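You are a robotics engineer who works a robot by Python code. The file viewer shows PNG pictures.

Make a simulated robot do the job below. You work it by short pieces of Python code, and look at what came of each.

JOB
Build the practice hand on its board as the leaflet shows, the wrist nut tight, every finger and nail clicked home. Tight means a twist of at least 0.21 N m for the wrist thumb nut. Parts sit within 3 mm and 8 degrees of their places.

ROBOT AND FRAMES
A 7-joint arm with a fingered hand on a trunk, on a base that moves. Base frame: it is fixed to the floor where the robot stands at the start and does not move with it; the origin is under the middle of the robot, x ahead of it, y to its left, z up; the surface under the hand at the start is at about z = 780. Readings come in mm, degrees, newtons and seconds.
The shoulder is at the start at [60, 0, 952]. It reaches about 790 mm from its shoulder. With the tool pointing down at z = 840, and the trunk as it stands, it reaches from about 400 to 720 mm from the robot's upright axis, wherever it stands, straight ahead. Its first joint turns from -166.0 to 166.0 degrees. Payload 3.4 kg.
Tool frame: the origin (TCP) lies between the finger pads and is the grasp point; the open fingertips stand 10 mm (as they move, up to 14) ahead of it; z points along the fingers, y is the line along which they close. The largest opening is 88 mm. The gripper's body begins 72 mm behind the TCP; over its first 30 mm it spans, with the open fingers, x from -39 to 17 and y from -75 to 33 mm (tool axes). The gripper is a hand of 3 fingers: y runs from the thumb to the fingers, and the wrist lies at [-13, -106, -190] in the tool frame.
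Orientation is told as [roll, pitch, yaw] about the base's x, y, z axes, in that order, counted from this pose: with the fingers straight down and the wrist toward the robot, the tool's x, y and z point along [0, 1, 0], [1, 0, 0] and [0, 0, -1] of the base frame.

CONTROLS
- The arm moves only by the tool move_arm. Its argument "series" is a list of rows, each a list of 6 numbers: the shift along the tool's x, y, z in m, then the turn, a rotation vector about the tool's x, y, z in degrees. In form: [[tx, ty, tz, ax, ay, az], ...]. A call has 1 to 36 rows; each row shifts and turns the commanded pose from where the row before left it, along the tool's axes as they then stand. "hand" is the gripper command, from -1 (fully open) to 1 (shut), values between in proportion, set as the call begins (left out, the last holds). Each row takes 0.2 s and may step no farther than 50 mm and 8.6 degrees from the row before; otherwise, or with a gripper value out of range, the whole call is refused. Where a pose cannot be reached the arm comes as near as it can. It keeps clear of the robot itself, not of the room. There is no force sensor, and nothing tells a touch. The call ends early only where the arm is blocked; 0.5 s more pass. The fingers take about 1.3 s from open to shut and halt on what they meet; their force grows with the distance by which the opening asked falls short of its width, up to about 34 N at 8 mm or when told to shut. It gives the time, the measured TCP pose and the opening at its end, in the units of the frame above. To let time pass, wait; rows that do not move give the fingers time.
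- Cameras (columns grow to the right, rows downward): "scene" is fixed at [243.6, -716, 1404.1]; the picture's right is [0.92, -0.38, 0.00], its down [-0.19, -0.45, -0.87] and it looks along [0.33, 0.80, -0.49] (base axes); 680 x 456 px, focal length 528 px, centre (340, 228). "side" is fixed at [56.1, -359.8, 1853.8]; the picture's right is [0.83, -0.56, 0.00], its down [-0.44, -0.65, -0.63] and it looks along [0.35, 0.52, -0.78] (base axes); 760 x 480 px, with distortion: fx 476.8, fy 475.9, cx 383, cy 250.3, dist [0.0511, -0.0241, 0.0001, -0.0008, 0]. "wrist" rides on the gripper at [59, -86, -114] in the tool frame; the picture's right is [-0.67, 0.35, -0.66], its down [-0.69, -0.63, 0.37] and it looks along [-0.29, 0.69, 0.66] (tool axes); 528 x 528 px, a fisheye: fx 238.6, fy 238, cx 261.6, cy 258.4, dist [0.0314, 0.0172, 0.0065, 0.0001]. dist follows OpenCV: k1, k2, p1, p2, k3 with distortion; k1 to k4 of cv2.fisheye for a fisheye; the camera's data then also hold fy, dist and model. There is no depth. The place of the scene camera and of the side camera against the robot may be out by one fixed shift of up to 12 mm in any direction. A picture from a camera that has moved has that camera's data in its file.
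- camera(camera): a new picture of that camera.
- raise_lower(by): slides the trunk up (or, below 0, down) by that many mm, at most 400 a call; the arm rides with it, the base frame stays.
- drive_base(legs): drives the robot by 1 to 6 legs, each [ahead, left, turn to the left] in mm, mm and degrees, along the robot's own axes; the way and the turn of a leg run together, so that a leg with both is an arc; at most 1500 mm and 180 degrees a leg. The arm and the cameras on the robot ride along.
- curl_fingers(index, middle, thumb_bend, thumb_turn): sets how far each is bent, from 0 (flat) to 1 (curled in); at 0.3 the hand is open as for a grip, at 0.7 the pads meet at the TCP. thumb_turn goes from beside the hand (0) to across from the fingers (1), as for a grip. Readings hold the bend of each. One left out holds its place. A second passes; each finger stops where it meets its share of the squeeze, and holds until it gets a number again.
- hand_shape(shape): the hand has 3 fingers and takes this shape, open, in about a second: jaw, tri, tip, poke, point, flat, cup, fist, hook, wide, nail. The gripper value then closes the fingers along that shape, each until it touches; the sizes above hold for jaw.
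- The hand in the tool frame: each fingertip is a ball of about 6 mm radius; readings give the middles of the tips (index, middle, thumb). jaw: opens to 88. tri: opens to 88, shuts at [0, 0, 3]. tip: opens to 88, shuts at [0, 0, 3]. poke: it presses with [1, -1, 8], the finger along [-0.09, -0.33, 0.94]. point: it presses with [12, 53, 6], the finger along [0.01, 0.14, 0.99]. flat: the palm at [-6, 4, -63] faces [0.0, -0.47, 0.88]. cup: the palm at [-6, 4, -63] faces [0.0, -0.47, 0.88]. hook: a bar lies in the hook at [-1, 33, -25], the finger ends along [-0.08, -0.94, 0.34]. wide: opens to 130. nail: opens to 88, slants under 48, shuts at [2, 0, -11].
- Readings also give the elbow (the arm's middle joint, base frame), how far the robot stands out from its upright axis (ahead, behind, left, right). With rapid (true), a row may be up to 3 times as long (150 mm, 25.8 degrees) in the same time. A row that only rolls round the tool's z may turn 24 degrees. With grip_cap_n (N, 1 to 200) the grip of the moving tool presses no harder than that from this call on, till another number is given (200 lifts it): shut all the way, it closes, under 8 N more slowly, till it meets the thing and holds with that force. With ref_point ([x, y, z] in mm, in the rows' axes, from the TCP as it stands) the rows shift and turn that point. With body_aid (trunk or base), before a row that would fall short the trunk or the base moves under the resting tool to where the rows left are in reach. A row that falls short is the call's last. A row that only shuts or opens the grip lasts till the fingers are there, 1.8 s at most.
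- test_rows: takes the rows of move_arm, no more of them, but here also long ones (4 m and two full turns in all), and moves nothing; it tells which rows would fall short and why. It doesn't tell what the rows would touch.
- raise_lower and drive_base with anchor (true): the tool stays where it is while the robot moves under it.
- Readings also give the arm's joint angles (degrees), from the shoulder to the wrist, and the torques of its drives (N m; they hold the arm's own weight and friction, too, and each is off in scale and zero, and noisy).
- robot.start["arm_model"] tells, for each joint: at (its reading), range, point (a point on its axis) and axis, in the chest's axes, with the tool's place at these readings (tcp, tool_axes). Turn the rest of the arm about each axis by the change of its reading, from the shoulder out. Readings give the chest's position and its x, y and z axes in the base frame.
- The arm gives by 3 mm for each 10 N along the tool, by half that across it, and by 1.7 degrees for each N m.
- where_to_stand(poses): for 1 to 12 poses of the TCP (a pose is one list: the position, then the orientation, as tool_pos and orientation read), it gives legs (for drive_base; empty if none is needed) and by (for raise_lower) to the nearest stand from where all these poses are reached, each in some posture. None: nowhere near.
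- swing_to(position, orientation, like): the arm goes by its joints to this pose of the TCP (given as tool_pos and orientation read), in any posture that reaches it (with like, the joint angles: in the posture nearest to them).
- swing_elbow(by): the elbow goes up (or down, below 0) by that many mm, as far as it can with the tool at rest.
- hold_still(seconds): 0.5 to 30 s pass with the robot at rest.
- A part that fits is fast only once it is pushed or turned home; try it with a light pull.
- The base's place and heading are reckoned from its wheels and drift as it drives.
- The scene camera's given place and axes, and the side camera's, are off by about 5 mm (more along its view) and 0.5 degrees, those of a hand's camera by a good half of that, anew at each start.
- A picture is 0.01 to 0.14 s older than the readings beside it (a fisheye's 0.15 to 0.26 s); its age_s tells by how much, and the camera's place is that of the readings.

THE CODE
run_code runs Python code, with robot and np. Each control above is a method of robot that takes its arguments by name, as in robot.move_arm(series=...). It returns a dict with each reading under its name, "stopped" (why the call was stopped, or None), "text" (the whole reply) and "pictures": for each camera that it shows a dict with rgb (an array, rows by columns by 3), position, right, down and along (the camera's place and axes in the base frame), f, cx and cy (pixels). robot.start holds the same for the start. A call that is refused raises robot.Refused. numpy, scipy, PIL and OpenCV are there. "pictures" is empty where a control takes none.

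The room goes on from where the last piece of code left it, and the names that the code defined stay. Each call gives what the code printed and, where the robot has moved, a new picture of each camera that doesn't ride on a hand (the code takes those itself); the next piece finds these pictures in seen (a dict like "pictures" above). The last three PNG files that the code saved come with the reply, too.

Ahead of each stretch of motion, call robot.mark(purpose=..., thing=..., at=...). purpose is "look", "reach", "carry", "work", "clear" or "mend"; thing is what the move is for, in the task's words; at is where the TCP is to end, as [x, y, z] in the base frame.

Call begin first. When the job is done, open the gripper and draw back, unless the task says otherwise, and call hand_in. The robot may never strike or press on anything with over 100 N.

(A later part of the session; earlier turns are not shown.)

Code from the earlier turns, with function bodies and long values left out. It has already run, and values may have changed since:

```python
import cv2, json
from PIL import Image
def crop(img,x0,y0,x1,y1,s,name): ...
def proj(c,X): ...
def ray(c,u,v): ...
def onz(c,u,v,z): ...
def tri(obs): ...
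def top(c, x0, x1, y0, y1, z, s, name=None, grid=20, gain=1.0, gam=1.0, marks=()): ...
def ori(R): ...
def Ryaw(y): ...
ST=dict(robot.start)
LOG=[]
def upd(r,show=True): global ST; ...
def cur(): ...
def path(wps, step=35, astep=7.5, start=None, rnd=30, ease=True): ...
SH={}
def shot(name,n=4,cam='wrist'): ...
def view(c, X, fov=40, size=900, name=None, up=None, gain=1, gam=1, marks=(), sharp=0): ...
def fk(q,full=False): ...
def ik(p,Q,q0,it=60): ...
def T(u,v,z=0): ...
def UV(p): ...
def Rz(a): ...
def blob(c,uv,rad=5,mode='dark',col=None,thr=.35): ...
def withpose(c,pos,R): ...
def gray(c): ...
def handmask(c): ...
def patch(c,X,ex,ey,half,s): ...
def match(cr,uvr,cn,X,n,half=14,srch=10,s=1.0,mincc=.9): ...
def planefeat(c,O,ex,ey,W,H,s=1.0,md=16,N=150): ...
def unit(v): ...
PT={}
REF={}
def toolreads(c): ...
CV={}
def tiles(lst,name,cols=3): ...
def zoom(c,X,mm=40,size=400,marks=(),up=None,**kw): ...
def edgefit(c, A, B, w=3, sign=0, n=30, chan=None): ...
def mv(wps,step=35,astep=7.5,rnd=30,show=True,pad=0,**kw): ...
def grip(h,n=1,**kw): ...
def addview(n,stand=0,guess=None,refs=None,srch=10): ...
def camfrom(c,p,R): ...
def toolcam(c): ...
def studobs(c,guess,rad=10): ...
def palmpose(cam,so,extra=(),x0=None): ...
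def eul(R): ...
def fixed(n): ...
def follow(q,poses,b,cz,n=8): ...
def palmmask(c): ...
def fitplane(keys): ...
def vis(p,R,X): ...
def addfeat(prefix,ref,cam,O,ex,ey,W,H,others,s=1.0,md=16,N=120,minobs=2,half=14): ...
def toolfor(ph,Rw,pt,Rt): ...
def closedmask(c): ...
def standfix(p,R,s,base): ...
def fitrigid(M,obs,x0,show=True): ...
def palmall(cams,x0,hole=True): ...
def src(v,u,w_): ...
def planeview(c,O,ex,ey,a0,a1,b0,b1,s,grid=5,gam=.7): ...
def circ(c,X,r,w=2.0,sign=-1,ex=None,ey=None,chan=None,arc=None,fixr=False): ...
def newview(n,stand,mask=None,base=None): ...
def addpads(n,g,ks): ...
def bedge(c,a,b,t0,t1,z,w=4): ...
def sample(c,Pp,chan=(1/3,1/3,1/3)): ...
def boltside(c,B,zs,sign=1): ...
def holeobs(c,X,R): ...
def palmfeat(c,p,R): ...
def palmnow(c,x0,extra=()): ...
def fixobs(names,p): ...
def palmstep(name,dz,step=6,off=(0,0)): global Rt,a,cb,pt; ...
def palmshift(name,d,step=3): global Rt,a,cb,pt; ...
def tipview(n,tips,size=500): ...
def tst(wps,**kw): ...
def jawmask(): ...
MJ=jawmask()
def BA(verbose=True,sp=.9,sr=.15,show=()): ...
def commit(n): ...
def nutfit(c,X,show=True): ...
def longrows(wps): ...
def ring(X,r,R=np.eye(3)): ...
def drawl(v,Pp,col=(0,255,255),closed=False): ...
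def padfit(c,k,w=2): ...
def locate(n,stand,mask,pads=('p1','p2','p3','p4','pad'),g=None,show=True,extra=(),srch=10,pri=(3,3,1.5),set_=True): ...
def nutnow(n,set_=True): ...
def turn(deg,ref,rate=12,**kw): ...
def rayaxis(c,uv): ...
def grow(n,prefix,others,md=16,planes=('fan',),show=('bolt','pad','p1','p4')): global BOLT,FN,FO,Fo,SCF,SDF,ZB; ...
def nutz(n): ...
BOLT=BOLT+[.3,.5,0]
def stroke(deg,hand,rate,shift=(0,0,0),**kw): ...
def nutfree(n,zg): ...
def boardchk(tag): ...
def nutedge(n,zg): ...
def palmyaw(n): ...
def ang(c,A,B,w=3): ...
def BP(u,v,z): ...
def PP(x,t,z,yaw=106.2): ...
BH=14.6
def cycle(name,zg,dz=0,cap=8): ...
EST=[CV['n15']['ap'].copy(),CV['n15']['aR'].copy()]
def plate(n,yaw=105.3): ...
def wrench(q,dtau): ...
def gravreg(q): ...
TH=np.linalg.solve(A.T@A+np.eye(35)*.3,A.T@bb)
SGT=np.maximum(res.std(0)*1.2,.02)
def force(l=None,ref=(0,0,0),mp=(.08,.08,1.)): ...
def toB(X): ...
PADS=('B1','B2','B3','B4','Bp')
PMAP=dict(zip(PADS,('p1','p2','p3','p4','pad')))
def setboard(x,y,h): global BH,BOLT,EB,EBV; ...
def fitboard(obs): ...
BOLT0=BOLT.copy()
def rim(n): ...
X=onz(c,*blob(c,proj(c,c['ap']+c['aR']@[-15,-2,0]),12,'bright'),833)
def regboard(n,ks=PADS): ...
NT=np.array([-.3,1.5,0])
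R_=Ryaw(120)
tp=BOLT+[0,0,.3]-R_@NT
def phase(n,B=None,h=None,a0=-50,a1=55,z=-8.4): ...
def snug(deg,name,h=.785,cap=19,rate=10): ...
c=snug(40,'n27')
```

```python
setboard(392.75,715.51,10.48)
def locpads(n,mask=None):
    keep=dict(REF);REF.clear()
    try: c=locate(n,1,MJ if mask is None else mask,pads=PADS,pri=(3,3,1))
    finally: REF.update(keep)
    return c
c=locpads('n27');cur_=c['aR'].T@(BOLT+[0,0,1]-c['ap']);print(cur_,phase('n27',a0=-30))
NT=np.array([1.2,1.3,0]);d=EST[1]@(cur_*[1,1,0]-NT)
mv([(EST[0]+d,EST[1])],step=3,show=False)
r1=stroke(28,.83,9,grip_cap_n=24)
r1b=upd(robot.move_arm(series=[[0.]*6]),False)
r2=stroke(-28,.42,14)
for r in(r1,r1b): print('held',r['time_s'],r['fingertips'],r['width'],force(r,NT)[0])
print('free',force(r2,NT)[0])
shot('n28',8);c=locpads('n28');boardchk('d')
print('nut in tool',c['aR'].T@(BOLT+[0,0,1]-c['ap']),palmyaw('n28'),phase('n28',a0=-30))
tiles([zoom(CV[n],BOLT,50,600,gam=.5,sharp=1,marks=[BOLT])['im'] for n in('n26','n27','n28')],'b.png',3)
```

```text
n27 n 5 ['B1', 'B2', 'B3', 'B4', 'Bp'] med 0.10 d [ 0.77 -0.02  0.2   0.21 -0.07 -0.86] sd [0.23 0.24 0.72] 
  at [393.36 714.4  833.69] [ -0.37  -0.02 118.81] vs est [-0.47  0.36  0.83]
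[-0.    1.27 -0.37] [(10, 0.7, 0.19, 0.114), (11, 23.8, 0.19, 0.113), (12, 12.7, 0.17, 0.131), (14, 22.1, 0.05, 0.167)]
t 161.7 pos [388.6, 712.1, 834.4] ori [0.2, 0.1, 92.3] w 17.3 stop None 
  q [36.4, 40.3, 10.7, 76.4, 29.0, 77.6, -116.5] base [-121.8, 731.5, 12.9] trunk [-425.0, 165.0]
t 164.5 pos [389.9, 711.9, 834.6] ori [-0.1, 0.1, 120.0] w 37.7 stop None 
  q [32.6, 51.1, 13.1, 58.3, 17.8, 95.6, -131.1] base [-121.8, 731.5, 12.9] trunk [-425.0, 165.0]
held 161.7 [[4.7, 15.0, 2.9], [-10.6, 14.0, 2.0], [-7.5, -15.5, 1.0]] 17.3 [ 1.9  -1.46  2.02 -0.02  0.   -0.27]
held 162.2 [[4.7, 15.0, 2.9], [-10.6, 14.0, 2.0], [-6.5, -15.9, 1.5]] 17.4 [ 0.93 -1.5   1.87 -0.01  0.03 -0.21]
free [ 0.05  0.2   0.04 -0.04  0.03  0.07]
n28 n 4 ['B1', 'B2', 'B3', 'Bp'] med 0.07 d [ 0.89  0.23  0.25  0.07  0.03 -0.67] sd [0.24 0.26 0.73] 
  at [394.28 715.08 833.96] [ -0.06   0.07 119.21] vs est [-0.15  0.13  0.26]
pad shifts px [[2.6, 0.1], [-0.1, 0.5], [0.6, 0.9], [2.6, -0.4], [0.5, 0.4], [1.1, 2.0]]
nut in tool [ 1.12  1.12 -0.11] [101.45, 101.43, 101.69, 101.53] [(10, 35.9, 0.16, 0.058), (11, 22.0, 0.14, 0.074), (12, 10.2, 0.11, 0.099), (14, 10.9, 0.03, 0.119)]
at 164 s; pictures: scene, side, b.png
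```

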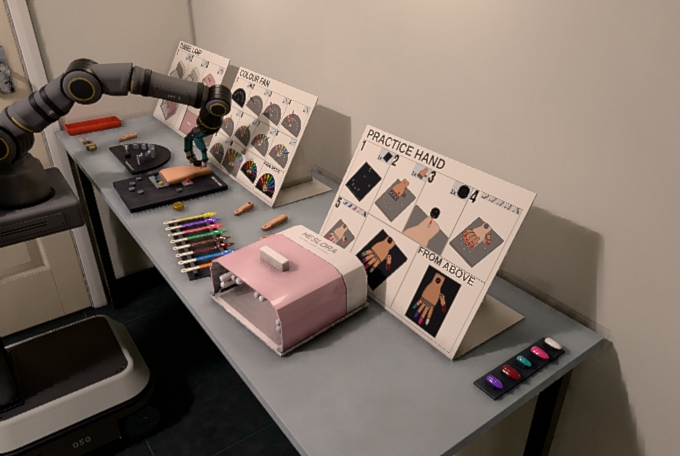

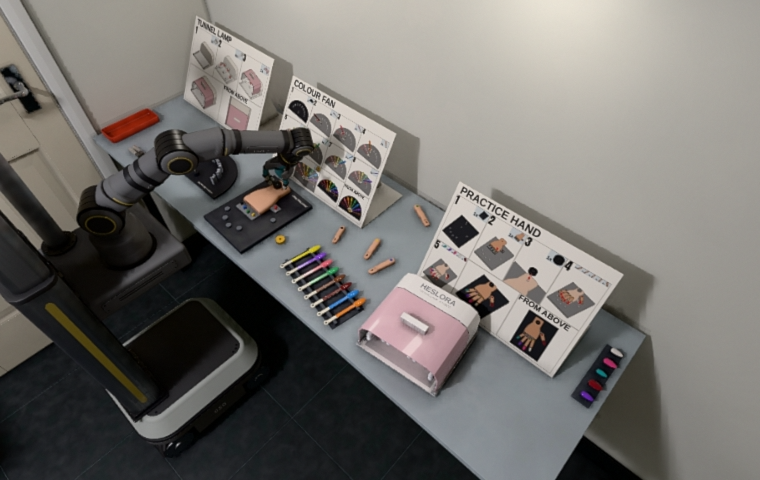

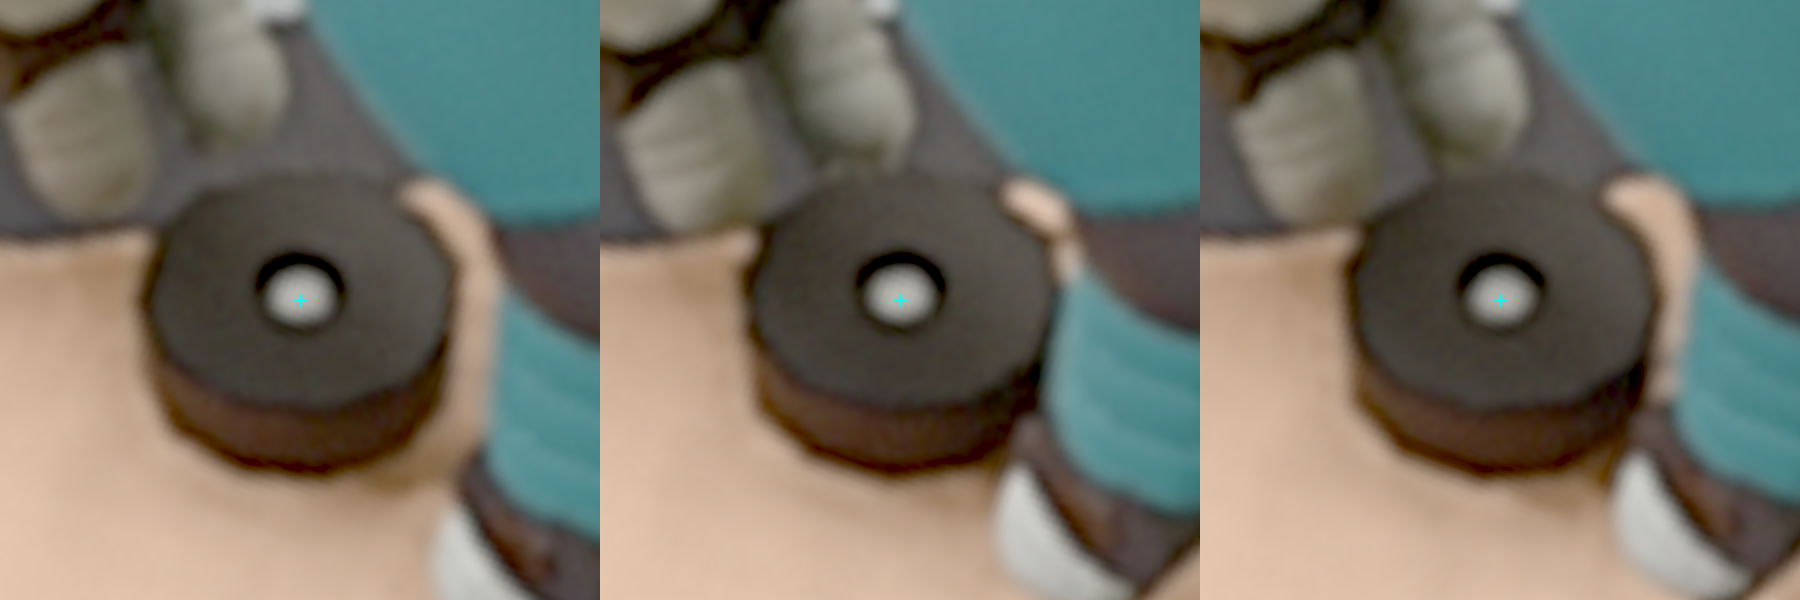

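```python
import inspect
for k,cam in (('scA','scene'),('sdA','side'),('wA','wrist')): shot(k,4,cam)
from PIL import Image
Image.fromarray(SH['scA']['rgb']).resize((1360,912),Image.LANCZOS).save('/tmp/a.png')
Image.fromarray(SH['sdA']['rgb']).resize((1520,960),Image.LANCZOS).save('/tmp/b.png')
Image.fromarray(SH['wA']['rgb']).resize((1056,1056),Image.LANCZOS).save('/tmp/c.png')
for l in LOG[-14:]:
    print(l['time_s'],l['orientation'],l['width'],np.round(force(l)[0],2))
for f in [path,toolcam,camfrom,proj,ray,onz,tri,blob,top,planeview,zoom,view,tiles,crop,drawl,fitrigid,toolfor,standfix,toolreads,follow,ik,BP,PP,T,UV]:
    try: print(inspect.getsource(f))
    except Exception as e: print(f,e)
```

```text
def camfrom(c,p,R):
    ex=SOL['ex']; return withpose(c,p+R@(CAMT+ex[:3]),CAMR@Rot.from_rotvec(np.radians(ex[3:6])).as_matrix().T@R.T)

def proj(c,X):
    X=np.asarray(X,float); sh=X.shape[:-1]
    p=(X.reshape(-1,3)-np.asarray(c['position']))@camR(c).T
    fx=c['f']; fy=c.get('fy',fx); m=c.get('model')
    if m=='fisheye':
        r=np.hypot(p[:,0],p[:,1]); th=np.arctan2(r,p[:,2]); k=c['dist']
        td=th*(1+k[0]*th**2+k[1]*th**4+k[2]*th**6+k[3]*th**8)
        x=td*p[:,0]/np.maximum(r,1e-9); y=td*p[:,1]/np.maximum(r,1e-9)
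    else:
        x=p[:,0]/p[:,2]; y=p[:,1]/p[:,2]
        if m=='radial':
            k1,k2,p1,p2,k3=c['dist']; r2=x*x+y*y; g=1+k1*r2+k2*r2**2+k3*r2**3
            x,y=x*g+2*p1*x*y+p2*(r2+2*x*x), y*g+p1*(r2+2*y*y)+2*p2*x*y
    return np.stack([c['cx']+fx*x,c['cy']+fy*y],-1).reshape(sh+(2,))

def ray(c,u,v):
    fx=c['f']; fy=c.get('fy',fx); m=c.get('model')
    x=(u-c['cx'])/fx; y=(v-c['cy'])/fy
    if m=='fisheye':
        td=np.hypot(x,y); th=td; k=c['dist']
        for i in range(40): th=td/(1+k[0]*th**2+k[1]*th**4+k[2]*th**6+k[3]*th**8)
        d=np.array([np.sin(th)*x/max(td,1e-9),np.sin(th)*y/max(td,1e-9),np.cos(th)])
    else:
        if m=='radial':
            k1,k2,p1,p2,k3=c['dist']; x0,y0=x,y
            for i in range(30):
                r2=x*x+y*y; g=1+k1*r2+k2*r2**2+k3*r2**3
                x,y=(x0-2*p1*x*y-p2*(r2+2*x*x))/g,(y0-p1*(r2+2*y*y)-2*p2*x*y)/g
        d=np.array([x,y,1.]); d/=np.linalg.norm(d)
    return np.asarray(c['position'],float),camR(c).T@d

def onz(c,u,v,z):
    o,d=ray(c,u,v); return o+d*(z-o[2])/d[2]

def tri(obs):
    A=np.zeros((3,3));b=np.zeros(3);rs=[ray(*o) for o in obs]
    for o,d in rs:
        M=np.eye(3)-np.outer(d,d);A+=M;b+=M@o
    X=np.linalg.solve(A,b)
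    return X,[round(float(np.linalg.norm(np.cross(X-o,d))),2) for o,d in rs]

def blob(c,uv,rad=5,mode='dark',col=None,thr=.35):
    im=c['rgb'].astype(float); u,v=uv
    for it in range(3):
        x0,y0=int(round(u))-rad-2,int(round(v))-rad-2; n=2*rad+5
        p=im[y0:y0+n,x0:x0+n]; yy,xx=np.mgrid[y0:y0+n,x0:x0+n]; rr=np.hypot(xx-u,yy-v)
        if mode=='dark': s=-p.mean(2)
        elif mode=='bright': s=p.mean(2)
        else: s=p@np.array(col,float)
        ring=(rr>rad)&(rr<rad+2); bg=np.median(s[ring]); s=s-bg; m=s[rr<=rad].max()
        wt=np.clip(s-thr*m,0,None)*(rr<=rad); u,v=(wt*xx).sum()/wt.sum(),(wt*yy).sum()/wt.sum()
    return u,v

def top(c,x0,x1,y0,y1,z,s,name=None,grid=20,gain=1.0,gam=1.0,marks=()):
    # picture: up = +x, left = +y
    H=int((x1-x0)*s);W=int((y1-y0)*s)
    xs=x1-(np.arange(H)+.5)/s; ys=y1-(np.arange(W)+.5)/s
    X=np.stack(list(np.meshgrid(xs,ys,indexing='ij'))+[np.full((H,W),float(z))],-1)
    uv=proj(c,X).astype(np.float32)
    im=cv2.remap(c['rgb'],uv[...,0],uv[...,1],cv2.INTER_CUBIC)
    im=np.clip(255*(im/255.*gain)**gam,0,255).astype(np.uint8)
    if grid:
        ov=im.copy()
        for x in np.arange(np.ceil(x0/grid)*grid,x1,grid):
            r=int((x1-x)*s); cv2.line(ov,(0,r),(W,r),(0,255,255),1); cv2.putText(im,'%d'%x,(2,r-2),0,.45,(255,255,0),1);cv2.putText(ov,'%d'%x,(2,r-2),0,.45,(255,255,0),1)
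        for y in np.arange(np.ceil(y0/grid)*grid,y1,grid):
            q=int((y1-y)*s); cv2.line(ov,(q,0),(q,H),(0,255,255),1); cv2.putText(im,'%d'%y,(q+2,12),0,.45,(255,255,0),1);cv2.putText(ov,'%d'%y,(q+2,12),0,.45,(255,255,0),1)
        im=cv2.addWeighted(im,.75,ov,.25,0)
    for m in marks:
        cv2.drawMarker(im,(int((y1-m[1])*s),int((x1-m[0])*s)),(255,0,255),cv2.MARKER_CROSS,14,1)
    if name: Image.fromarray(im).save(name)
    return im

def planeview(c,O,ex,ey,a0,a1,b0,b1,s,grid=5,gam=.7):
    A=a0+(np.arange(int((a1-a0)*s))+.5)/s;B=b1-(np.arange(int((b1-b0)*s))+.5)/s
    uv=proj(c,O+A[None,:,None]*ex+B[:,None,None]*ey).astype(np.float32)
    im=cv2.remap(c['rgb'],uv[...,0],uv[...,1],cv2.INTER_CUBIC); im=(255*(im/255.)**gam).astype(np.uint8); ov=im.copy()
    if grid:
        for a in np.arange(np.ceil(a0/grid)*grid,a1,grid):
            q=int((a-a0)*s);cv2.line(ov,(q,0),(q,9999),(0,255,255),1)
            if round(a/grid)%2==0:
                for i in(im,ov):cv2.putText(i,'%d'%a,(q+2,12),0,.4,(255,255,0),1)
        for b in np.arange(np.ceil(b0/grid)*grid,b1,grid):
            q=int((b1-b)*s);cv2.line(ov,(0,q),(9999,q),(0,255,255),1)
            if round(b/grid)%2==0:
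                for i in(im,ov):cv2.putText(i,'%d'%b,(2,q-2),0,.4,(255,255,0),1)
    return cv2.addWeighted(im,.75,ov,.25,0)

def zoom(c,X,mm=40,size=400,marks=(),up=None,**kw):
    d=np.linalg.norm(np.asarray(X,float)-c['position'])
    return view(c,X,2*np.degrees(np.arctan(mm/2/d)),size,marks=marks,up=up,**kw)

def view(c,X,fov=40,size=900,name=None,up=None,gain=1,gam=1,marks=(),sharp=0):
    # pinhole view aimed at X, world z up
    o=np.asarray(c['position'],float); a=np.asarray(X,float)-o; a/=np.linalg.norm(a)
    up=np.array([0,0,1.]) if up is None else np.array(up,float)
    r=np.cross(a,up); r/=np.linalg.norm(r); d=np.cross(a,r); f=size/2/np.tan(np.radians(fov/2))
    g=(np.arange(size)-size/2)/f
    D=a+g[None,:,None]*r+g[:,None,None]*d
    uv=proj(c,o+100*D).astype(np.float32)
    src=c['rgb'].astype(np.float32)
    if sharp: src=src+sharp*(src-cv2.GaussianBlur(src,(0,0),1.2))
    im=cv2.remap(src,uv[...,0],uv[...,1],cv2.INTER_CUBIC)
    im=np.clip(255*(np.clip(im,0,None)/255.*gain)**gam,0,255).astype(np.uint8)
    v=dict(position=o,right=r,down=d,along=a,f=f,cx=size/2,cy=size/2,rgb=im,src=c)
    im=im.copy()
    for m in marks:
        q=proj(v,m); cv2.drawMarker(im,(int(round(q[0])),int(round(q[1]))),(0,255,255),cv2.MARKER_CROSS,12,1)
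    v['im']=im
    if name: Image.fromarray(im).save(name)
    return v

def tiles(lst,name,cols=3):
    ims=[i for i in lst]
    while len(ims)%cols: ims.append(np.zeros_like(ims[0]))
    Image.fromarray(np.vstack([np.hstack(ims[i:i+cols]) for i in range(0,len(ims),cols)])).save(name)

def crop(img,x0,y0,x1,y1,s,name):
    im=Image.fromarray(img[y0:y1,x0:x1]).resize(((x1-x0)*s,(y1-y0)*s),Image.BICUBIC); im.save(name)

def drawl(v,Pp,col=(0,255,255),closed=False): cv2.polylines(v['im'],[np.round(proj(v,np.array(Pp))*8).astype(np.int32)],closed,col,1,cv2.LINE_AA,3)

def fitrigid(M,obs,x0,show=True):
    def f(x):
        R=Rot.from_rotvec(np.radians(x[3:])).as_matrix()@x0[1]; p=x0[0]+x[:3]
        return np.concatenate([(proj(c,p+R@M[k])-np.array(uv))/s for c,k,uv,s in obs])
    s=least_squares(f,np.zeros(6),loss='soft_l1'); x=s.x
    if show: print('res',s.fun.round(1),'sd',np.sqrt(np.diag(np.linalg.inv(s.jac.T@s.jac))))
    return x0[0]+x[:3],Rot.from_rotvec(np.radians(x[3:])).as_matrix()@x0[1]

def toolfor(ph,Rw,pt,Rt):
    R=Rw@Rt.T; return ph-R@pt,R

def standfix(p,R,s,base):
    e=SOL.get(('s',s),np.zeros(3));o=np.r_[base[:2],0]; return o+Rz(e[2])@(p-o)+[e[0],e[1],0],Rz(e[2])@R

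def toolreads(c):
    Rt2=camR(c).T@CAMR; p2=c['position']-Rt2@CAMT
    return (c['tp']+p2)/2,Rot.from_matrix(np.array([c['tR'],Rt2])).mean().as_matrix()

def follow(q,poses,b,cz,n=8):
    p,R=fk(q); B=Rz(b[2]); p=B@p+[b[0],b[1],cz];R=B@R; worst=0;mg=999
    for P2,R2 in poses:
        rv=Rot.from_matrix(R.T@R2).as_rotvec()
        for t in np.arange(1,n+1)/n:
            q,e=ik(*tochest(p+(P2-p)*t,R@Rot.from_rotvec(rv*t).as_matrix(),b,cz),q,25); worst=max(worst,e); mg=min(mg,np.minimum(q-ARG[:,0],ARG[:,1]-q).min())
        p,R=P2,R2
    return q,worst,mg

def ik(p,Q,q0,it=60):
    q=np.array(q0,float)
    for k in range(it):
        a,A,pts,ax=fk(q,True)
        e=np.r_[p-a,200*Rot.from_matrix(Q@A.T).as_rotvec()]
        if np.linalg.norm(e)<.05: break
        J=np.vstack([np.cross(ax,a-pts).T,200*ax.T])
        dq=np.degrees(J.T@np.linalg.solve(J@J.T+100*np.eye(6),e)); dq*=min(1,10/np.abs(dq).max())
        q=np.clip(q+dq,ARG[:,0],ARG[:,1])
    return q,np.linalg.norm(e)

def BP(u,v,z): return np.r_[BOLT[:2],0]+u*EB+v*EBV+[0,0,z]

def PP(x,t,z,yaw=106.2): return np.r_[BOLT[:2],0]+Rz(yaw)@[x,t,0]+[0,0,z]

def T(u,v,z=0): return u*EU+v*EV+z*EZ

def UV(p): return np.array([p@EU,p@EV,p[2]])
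at 164 s; pictures: a.png, b.png, c.png
```

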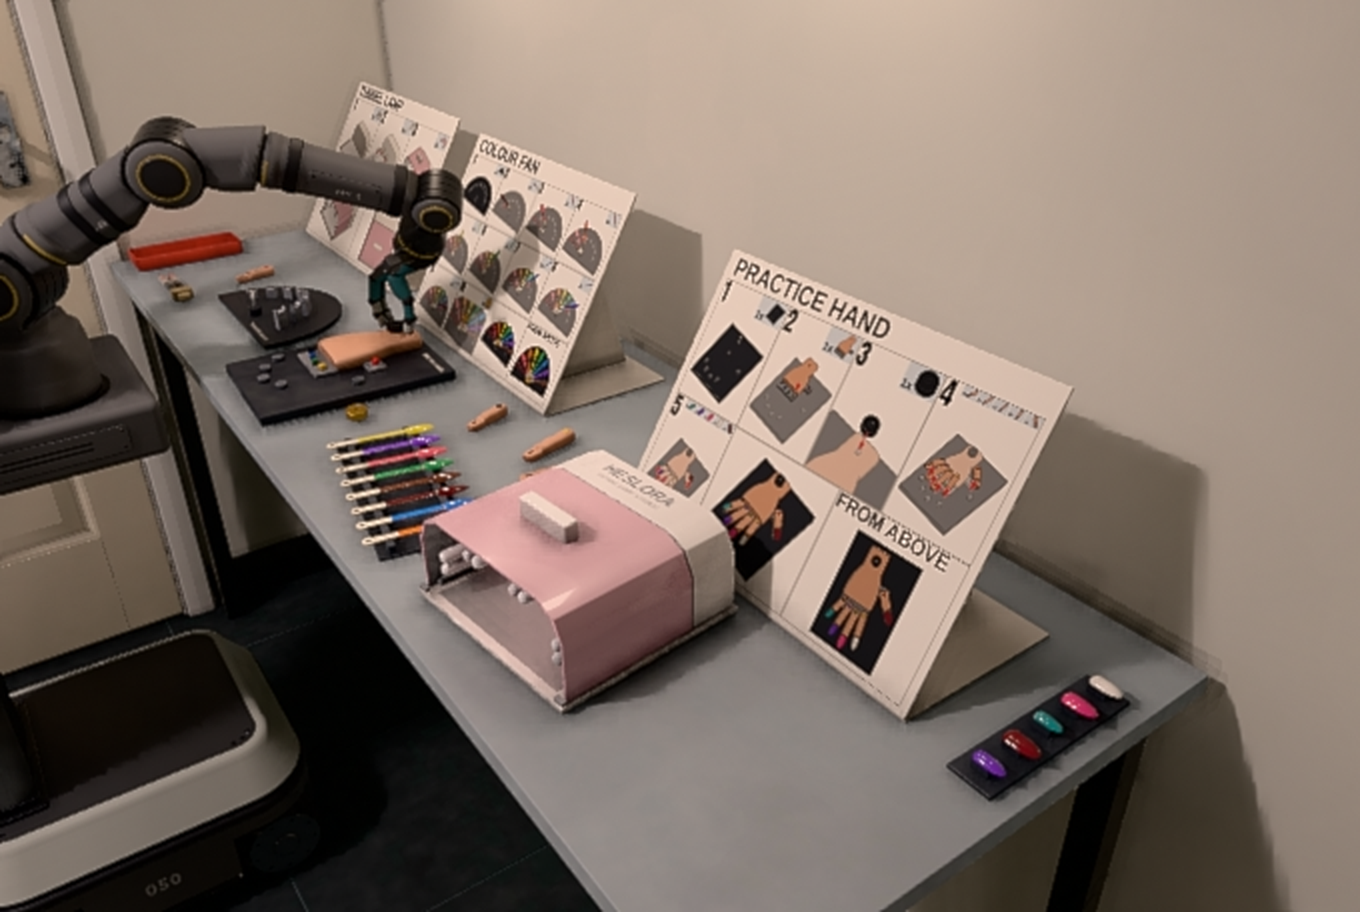

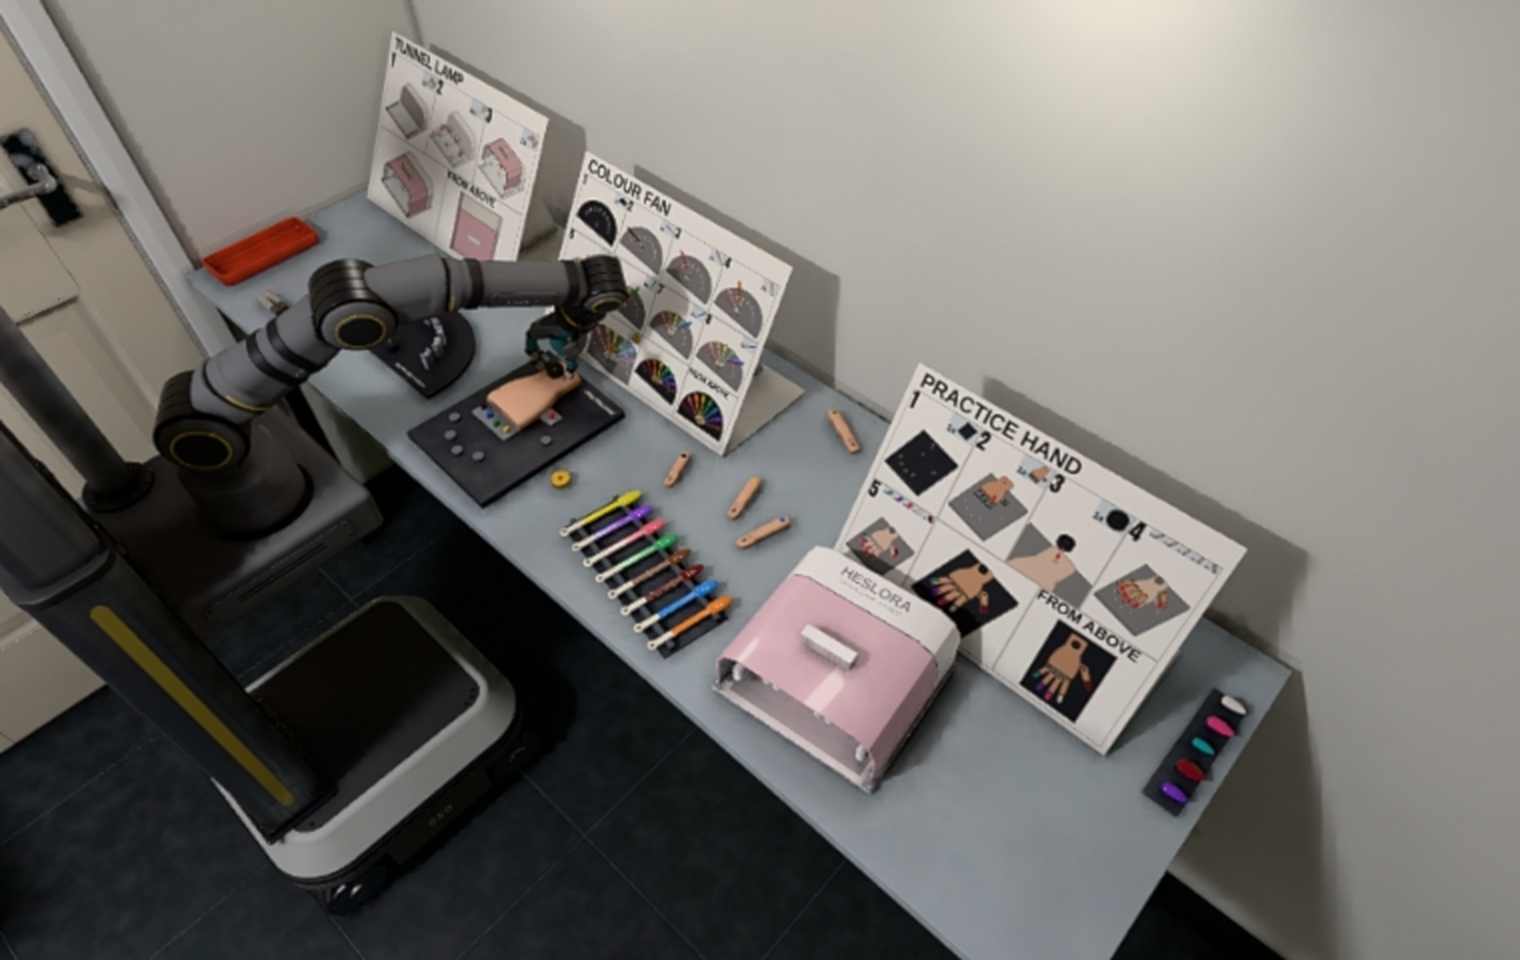

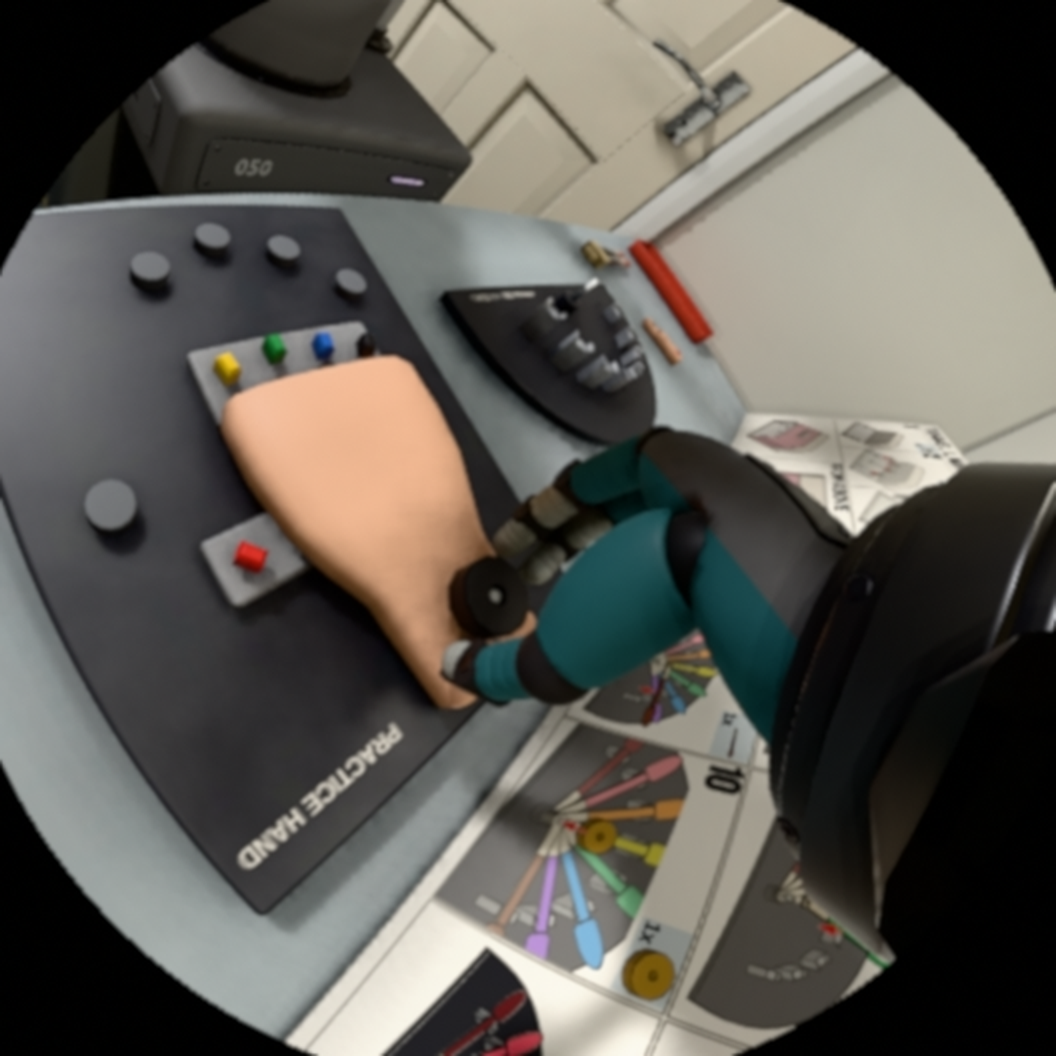

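```python
for l in LOG[-40:]:
    w,sd=force(l,mp=(.3,.3,1.))
    print(l['time_s'],l['orientation'],l['width'],np.round(w,2))
print(sd,SGT)
print({k:v for k,v in ST.items() if k not in('pictures','text')})
```

```text
72.7 [0.2, -0.1, 140.2] 38.0 [ 0.43 -0.29  0.06  0.04  0.1   0.05]
78.3 [0.2, -0.4, -110.0] 20.0 [-1.81  1.37  2.66  0.21 -0.03 -0.11]
83.4 [-0.1, 0.0, 140.5] 38.0 [ 0.48  0.23  0.01 -0.05  0.13  0.1 ]
85.8 [0.0, 0.0, 104.8] 104.0 [-0.26  0.56 -0.71 -0.09 -0.07 -0.02]
87.0 [0.0, -0.1, 105.0] 104.2 [-0.87  0.69 -0.33 -0.07 -0.21 -0.1 ]
87.3 [0.0, -0.1, 105.0] 104.4 [-0.45  0.61  0.27 -0.11 -0.06 -0.06]
89.6 [0.2, 0.0, 135.7] 104.3 [ 0.21  0.27 -0.13 -0.02  0.09  0.05]
91.1 [0.3, -0.1, 140.1] 42.2 [-0.51  0.11 -0.39  0.   -0.13 -0.08]
96.6 [0.3, -0.3, -110.0] 19.4 [-1.43  3.47  0.81  0.07  0.02 -0.1 ]
101.6 [0.3, 0.2, 139.9] 38.1 [ 0.34 -0.4   0.04  0.1   0.08  0.03]
102.4 [0.2, 0.1, 139.9] 38.1 [-0.06  0.12  0.51 -0.02 -0.02 -0.07]
107.8 [0.2, -0.1, -110.3] 21.1 [-1.94  4.74  1.27 -0.01 -0.04 -0.02]
112.5 [0.3, 0.2, 139.9] 36.9 [ 0.07 -0.02  0.64 -0.06 -0.    0.03]
118.1 [-0.2, -0.2, -110.4] 20.3 [-0.99  4.48  1.15 -0.02  0.05 -0.14]
123.1 [-0.1, 0.0, 139.8] 37.5 [-0.74  0.94 -0.29 -0.15 -0.12  0.04]
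125.5 [0.2, 0.0, 105.4] 103.2 [-0.32  0.52 -0.67 -0.07 -0.1  -0.02]
126.6 [0.2, 0.0, 105.5] 103.3 [-0.36  2.49  0.92 -0.32  0.06 -0.03]
127.1 [0.2, 0.0, 105.5] 103.3 [-0.93  3.76 -0.23 -0.34 -0.18 -0.09]
127.9 [0.2, 0.1, 105.5] 104.6 [ 0.05  3.74 -0.88 -0.11  0.01  0.01]
129.0 [0.2, 0.0, 105.4] 104.6 [ 0.3   4.82  0.12 -0.29  0.01  0.03]
131.2 [0.0, -0.2, 136.0] 102.7 [ 0.51 -0.04  0.05  0.01  0.11  0.08]
132.7 [0.2, -0.3, 140.2] 41.2 [ 0.5  -0.21  0.03  0.04  0.1  -0.  ]
135.7 [0.2, 0.1, 105.4] 18.6 [ 0.83 -1.3   0.23 -0.04 -0.11 -0.22]
137.1 [0.3, -0.1, 75.5] 18.6 [ 1.6  -3.    2.38  0.08  0.01 -0.18]
137.8 [0.2, 0.0, 75.5] 17.7 [ 2.69 -2.56  1.47  0.04  0.2  -0.04]
139.5 [0.2, -0.1, 45.5] 16.9 [ 0.32 -2.59  2.47  0.04  0.19 -0.15]
141.4 [0.0, -0.4, 0.6] 4.5 [-9.34 -5.08  1.77  0.14 -0.15 -0.08]
142.7 [-0.1, -0.3, 0.3] 44.4 [ 1.06 -0.25 -0.45  0.1   0.21  0.02]
146.5 [0.3, -0.1, 111.6] 44.7 [ 0.73  0.16  0.19 -0.05  0.17  0.13]
147.2 [0.3, 0.0, 111.6] 44.7 [-0.83  0.37 -0.26 -0.04 -0.17 -0.1 ]
149.3 [0.3, -0.1, 111.6] 17.2 [ 3.33  2.65  1.58 -0.22  0.24  0.16]
150.8 [0.5, -0.3, 92.3] 7.3 [ 1.48 -9.53  1.79  0.34 -0.01 -0.08]
152.3 [0.4, -0.1, 91.9] 46.3 [-0.45  0.26  0.38 -0.09 -0.05 -0.05]
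153.8 [-0.2, 0.1, 119.9] 45.9 [ 0.65  0.08  0.25 -0.05  0.15  0.12]
156.5 [0.2, 0.0, 80.2] 18.0 [ 2.75 -3.49  1.2   0.1  -0.06 -0.23]
158.7 [-0.2, 0.1, 119.8] 37.5 [ 0.71  0.1   0.19 -0.04  0.16  0.12]
159.2 [-0.2, 0.1, 119.8] 37.5 [ 0.47  0.31  0.24 -0.02  0.13  0.02]
161.7 [0.2, 0.1, 92.3] 17.3 [ 1.73 -1.27  2.11 -0.06 -0.02 -0.29]
162.2 [0.1, 0.0, 92.3] 17.4 [ 2.05 -1.94  1.86  0.07  0.25 -0.09]
164.5 [-0.1, 0.1, 120.0] 37.7 [ 0.65  0.2   0.14 -0.06  0.14  0.13]
[1.3  0.72 0.56 0.15 0.25 0.11] [0.3  0.38 0.23 0.26 0.04 0.05 0.03]
{'stopped': None, 'time_s': 164.5, 'tool_pos': [389.9, 711.9, 834.6], 'orientation': [-0.1, 0.1, 120.0], 'width': 37.7, 'shape': 'wide', 'bend': [0.53, 0.53, 0.52, 1.0], 'fingertips': [[5.5, 25.0, 4.4], [-9.7, 24.4, 3.3], [0.1, -25.8, 2.0]], 'joint angles': [32.6, 51.1, 13.1, 58.3, 17.8, 95.6, -131.1], 'joint torques': [-0.22, -8.72, 1.17, -5.19, 0.14, 0.26, -0.06], 'elbow': [153.2, 675.0, 1091.5], "joints allow a turn about the tool's z of": [110.0, -40.0], 'trunk travel left (down, up)': [-425.0, 165.0], 'robot x, y, heading': [-121.8, 731.5, 12.9], 'stands out': [589.0, 276.0, 274.0, 286.0], 'chest position': [-119.9, 729.4, 952.6], 'chest axes': [[0.9744, 0.2248, 0.0], [-0.2248, 0.9744, -0.0001], [0.0, 0.0001, 1.0]]}
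at 164 s; pictures: none, as the robot has not moved
```

```python
np.set_printoptions(linewidth=200)
for l in LOG[-42:]:
    q=np.array(l['joint angles']);dt=np.array(l['joint torques'])-gravreg(q)@TH
    p,Q,pts,ax=fk(q,True)
    print(l['time_s'],'%6.1f'%l['orientation'][2],'%5.1f'%l['width'],np.round(dt,2),'tw %.2f'%force(l)[0][5],np.round(force(l)[0][:3],1),l['fingertips'][2])
print('j7 axis tool',Q.T@ax[6],'lever',Q.T@np.cross(ax[6],p-pts[6]), ax[4:])
```

```text
62.6  140.1  37.7 [-0.05  0.29  0.04 -0.24 -0.02  0.03 -0.02] tw 0.04 [-0.   0.   0.1] [0.8, -25.1, 3.0]
68.0 -109.8  20.2 [-1.47 -0.89  0.18  1.08  0.01  0.96 -0.11] tw -0.00 [-3.7  3.2  1.5] [0.2, -15.0, 2.6]
72.7  140.2  38.0 [ 0.02  0.25 -0.04 -0.19 -0.03  0.03 -0.02] tw 0.03 [-0.1 -0.1  0.1] [-0.9, -26.3, 2.3]
78.3 -110.0  20.0 [-0.18 -0.94 -0.43  0.12 -0.06  0.6  -0.02] tw -0.09 [-1.8  1.8  2.4] [0.4, -16.0, 2.3]
83.4  140.5  38.0 [-0.36  0.27  0.01 -0.16 -0.03  0.05 -0.02] tw 0.05 [-0.1  0.2 -0.1] [-0.2, -25.2, 2.2]
85.8  104.8 104.0 [-0.16  0.07  0.12  0.28 -0.02 -0.07 -0.02] tw 0.01 [ 0.1  0.3 -0.9] [-0.3, -58.7, -2.8]
87.0  105.0 104.2 [ 0.17 -0.24  0.21  0.4   0.05 -0.02 -0.02] tw -0.01 [-0.   0.3 -0.5] [-0.3, -58.7, -2.8]
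87.3  105.0 104.4 [-0.08 -0.26  0.12  0.16  0.02  0.03  0.03] tw -0.03 [-0.1  0.3  0.1] [1.1, -58.4, -4.0]
89.6  135.7 104.3 [-0.15  0.26  0.16 -0.04 -0.    0.05  0.  ] tw 0.02 [-0.2  0.3 -0.2] [0.0, -57.7, -3.8]
91.1  140.1  42.2 [ 0.04 -0.11 -0.11  0.27  0.03 -0.07  0.01] tw -0.05 [ 0.1  0.  -0.4] [-0.1, -31.1, 1.4]
96.6 -110.0  19.4 [-1.12 -0.77  0.86 -0.17  0.39  0.72 -0.06] tw -0.08 [-1.6  3.6  0.7] [1.0, -14.2, 2.2]
101.6  139.9  38.1 [ 0.31  0.27  0.2  -0.17  0.    0.04 -0.03] tw 0.02 [-0.1 -0.1  0.1] [0.2, -24.6, 2.2]
102.4  139.9  38.1 [-0.03 -0.28 -0.06 -0.07  0.05  0.02  0.05] tw -0.06 [0.  0.1 0.5] [0.2, -24.6, 2.2]
107.8 -110.3  21.1 [-1.73 -1.02  1.16 -0.29  0.51  0.79 -0.11] tw -0.04 [-1.8  4.7  1.3] [1.0, -14.9, 2.2]
112.5  139.9  36.9 [-0.36 -0.4  -0.37 -0.14 -0.02  0.03 -0.01] tw 0.03 [ 0.1 -0.2  0.6] [-0.5, -25.2, 2.6]
118.1 -110.4  20.3 [-1.52 -0.81  1.22 -0.43  0.56  0.68 -0.03] tw -0.12 [-1.2  4.5  1.2] [0.7, -15.7, 1.4]
123.1  139.8  37.5 [-0.35 -0.24  0.18  0.41 -0.    0.01 -0.03] tw 0.05 [-0.1  0.5 -0.4] [0.1, -26.0, 2.7]
125.5  105.4 103.2 [-0.07  0.04  0.12  0.29 -0.01 -0.06 -0.04] tw 0.03 [ 0.1  0.3 -0.8] [0.4, -59.1, -3.4]
126.6  105.5 103.3 [-0.8  -0.41  0.8   0.38  0.14  0.23  0.11] tw -0.04 [-0.3  1.7  0.4] [0.2, -58.9, -4.3]
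127.1  105.5 103.3 [-0.87 -0.25  1.25  0.97  0.28  0.2   0.03] tw -0.00 [ 0.   2.8 -0.8] [0.2, -58.9, -4.3]
127.9  105.5 104.6 [-1.07  0.5   1.44  0.87  0.39  0.3   0.02] tw 0.02 [ 0.1  3.5 -1.1] [1.4, -59.9, -3.6]
129.0  105.4 104.6 [-1.47 -0.01  1.93  0.78  0.51  0.36  0.02] tw 0.04 [ 0.5  4.1 -0.4] [1.4, -59.9, -3.6]
131.2  136.0 102.7 [-0.25  0.21 -0.06 -0.15  0.    0.03 -0.03] tw 0.04 [0.  0.1 0. ] [-0.3, -58.0, -3.2]
132.7  140.2  41.2 [-0.03  0.22 -0.08 -0.19  0.01 -0.    0.02] tw -0.03 [ 0. -0.  0.] [0.2, -28.6, 2.6]
135.7  105.4  18.6 [ 0.27 -0.62 -0.91 -0.49 -0.   -0.46  0.07] tw -0.17 [ 1.3 -1.5  0.2] [-1.8, -15.6, 2.0]
137.1   75.5  18.6 [ 1.24 -1.23 -1.01 -1.6   0.19 -0.61  0.08] tw -0.20 [ 1.5 -2.8  2.5] [-0.1, -16.0, 1.6]
137.8   75.5  17.7 [ 0.76 -0.64 -0.69 -1.56  0.12 -0.6   0.05] tw -0.14 [ 1.8 -2.2  1.5] [0.7, -15.0, 2.3]
139.5   45.5  16.9 [ 0.95 -0.93 -1.3  -1.26  0.06 -0.46  0.14] tw -0.22 [-0.4 -2.3  2.5] [-0.2, -15.3, 1.9]
141.4    0.6   4.5 [ 2.71  0.07 -3.78  2.13 -0.45  0.57 -0.13] tw -0.19 [-9.1 -4.8  1.9] [11.3, 6.9, -5.3]
142.7    0.3  44.4 [ 0.02  0.45  0.06 -0.16  0.02  0.09  0.02] tw -0.01 [ 0.   0.2 -0.3] [-0.1, -28.8, 3.3]
146.5  111.6  44.7 [-0.4   0.13  0.12 -0.2  -0.03  0.05 -0.02] tw 0.06 [0.  0.2 0.1] [-0.1, -28.8, 3.3]
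147.2  111.6  44.7 [ 0.14 -0.2   0.03  0.32  0.02 -0.03  0.  ] tw -0.03 [-0.1  0.1 -0.3] [-0.1, -28.8, 3.3]
149.3  111.6  17.2 [-1.69 -0.58  1.61 -0.76  0.6  -0.14 -0.04] tw 0.06 [2.4 2.4 1.3] [1.0, -14.4, 2.5]
150.8   92.3   7.3 [ 3.6  -1.17 -3.61 -2.45 -0.76 -1.08 -0.09] tw -0.12 [ 1.2 -8.7  2.3] [5.4, 3.1, -2.5]
152.3   91.9  46.3 [ 0.05 -0.31  0.05  0.05 -0.01  0.01  0.02] tw -0.02 [-0.2 -0.   0.3] [0.4, -29.9, 2.1]
153.8  119.9  45.9 [-0.36  0.12  0.05 -0.21 -0.04  0.06 -0.02] tw 0.06 [-0.   0.1  0.1] [0.4, -29.9, 2.1]
156.5   80.2  18.0 [ 1.4  -0.99 -1.05 -1.68  0.2  -0.95  0.04] tw -0.23 [ 2.9 -3.3  1.4] [2.4, -15.7, 2.0]
158.7  119.8  37.5 [-0.37  0.15  0.07 -0.21 -0.03  0.04 -0.02] tw 0.06 [0.  0.2 0.1] [0.6, -25.2, 2.1]
159.2  119.8  37.5 [-0.35  0.13  0.03 -0.15  0.05  0.06  0.05] tw -0.03 [-0.1  0.4  0.2] [0.6, -25.2, 2.1]
161.7   92.3  17.3 [ 0.63 -1.3  -0.27 -1.21  0.29 -0.53  0.16] tw -0.27 [ 1.9 -1.4  2. ] [-7.5, -15.5, 1.0]
162.2   92.3  17.4 [ 0.59 -0.55 -0.43 -1.32  0.12 -0.31  0.16] tw -0.21 [ 0.9 -1.5  1.9] [-6.5, -15.9, 1.5]
164.5  120.0  37.7 [-0.43  0.13  0.07 -0.17 -0.03  0.05 -0.03] tw 0.07 [0.  0.2 0. ] [0.1, -25.8, 2.0]
j7 axis tool [0.  0.6 0.8] lever [29.69 10.09 -7.61] [[ 0.89 -0.34 -0.32]
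 [ 0.45  0.77  0.45]
 [-0.18  0.58 -0.8 ]]
at 164 s; pictures: none, as the robot has not moved
```

```python
ims=[]
for n in ['n21','n22','n23','n24','n25','n26','n27','n28']:
    c=CV[n]; v=zoom(c,BOLT+[0,0,0],44,380,gam=.45); im=v['im']; cv2.putText(im,n+' %.0f'%ori(c['aR'])[2],(5,15),0,.5,(255,255,0),1); ims.append(im)
tiles(ims,'/tmp/a.png',4)
```

```text
at 164 s; pictures: a.png
```

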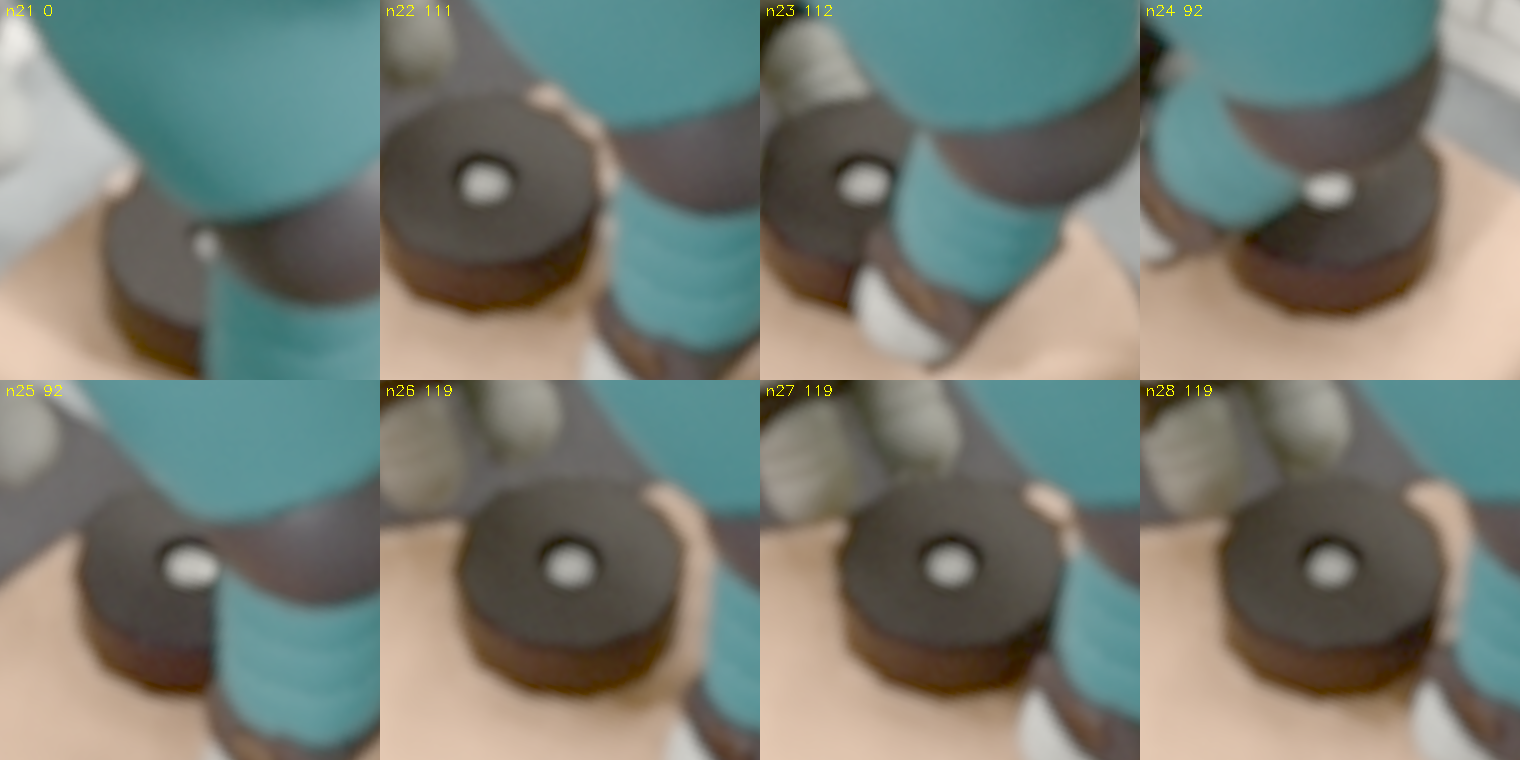

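```python
c=CV['n28'];print(c['aR'].T@(BOLT+[0,0,1]-c['ap']),[phase(n)[2] for n in('n25','n26','n27','n28')])
shot('n29',8);c=locate('n29',1,MJ,pads=PADS,set_=False);print(c['aR'].T@(BOLT+[0,0,1]-c['ap']),phase('n29'))
for n in('n26','n27'):c=CV[n];print(c['aR'].T@(BOLT+[0,0,1]-c['ap']))
```

```text
[ 1.12  1.12 -0.11] [(12, 11.8, 0.38, 0.754), (12, 17.1, 0.15, 0.173), (12, 18.2, 0.45, 0.533), (12, 26.3, 0.14, 0.331)]
n29 n 20 ['B1', 'B2', 'B3', 'B4', 'Bp'] med 0.21 d [ 0.77  0.32  0.2   0.14 -0.01 -0.65] sd [0.11 0.08 0.09] 
  at [394.17 715.17 833.9 ] [ -0.12   0.03 119.23] vs est [-0.11  0.09 -0.06]
[ 1.07  0.99 -0.16] [(10, 5.2, 0.24, 0.329), (11, 31.6, 0.17, 0.348), (12, 25.2, 0.18, 0.345), (14, 11.5, 0.23, 0.329)]
[-0.08  1.56 -0.32]
[-0.    1.27 -0.37]
at 164 s; pictures: none, as the robot has not moved
```

```python
robot.mark(purpose='work',thing='wrist thumb nut',at=[390,712,834])
EST[0]=c['ap'].copy();EST[1]=Ryaw(ori(c['aR'])[2])
NT=np.array([.5,1.1,0.])
sh=EST[1]@np.array([.55,0,0])
def stroke2(deg,hand,rate,shift,**kw):
    n=int(np.ceil(abs(deg)/rate+1));wt=np.ones(n);wt[0]=wt[-1]=.5
    first=[float(v)/1000 for v in EST[1].T@np.array(shift,float)]+[0,0,0]
    rows=[first,[0.]*6,[0.]*6,[0.]*6]+[[0,0,0,0,0,float(deg*w/wt.sum())] for w in wt]
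    r=upd(robot.move_arm(series=rows,ref_point=[float(v) for v in NT],hand=hand,**kw))
    X=EST[0]+np.array(shift)+EST[1]@NT;EST[1]=EST[1]@Rz(deg);EST[0]=X-EST[1]@NT
    return r
r=stroke2(27,.80,9,sh,grip_cap_n=30)
q=np.array(r['joint angles']);print(r['fingertips'],np.array(r['joint torques'])-gravreg(q)@TH,force(r,NT))
```

```text
t 167.2 pos [388.3, 713.1, 834.7] ori [-0.1, 0.0, 93.4] w 17.7 stop None 
  q [36.9, 40.7, 11.7, 75.8, 28.1, 77.9, -117.0] base [-121.8, 731.5, 12.9] trunk [-425.0, 165.0]
[[5.1, 14.5, 3.1], [-8.9, 14.7, 1.5], [-6.6, -14.9, 0.5]] [ 0.44 -1.22  0.22 -1.05  0.35 -0.41  0.11] (array([ 1.85, -0.75,  2.01, -0.02,  0.  , -0.2 ]), array([0.44, 0.4 , 0.55, 0.07, 0.08, 0.06]))
at 167 s; pictures: scene, side
```

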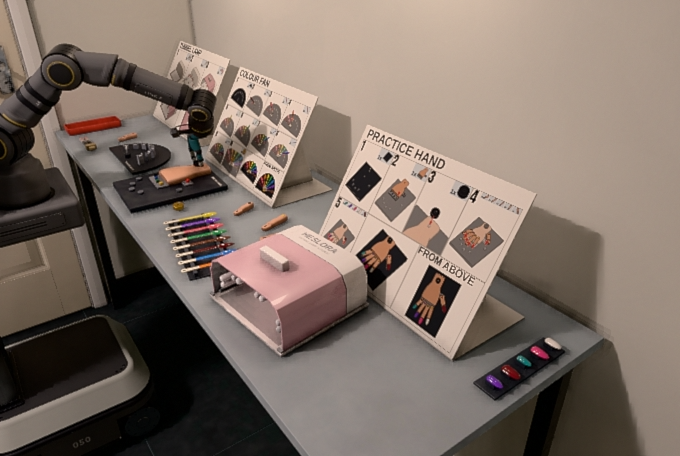

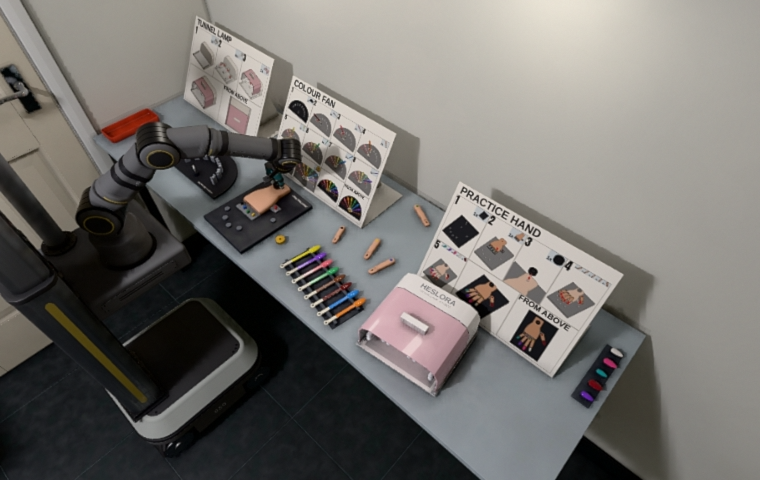

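```python
def more(deg,**kw):
    rows=[[0,0,0,0,0,deg*w] for w in(.3,.4,.3)]
    r=upd(robot.move_arm(series=rows,ref_point=[float(v) for v in NT],**kw))
    X=EST[0]+EST[1]@NT;EST[1]=EST[1]@Rz(deg);EST[0]=X-EST[1]@NT
    q=np.array(r['joint angles']);print(r['fingertips'],np.array(r['joint torques'])-gravreg(q)@TH,force(r,NT));return r
r=more(12,hand=.85,grip_cap_n=27)
```

```text
t 168.5 pos [390.8, 711.0, 833.5] ori [-0.2, -0.2, 81.4] w 17.1 stop None 
  q [38.1, 36.1, 10.9, 83.3, 32.7, 69.6, -111.4] base [-121.7, 731.5, 12.9] trunk [-425.0, 165.0]
[[10.5, 13.9, 3.1], [-9.6, 13.0, 0.8], [-6.7, -13.1, 0.9]] [ 0.62 -0.72 -0.29  1.67 -0.19  0.8   0.38] (array([-5.01,  1.21,  1.2 , -0.03, -0.03, -0.33]), array([0.44, 0.39, 0.56, 0.07, 0.08, 0.06]))
at 168 s; pictures: scene, side
```

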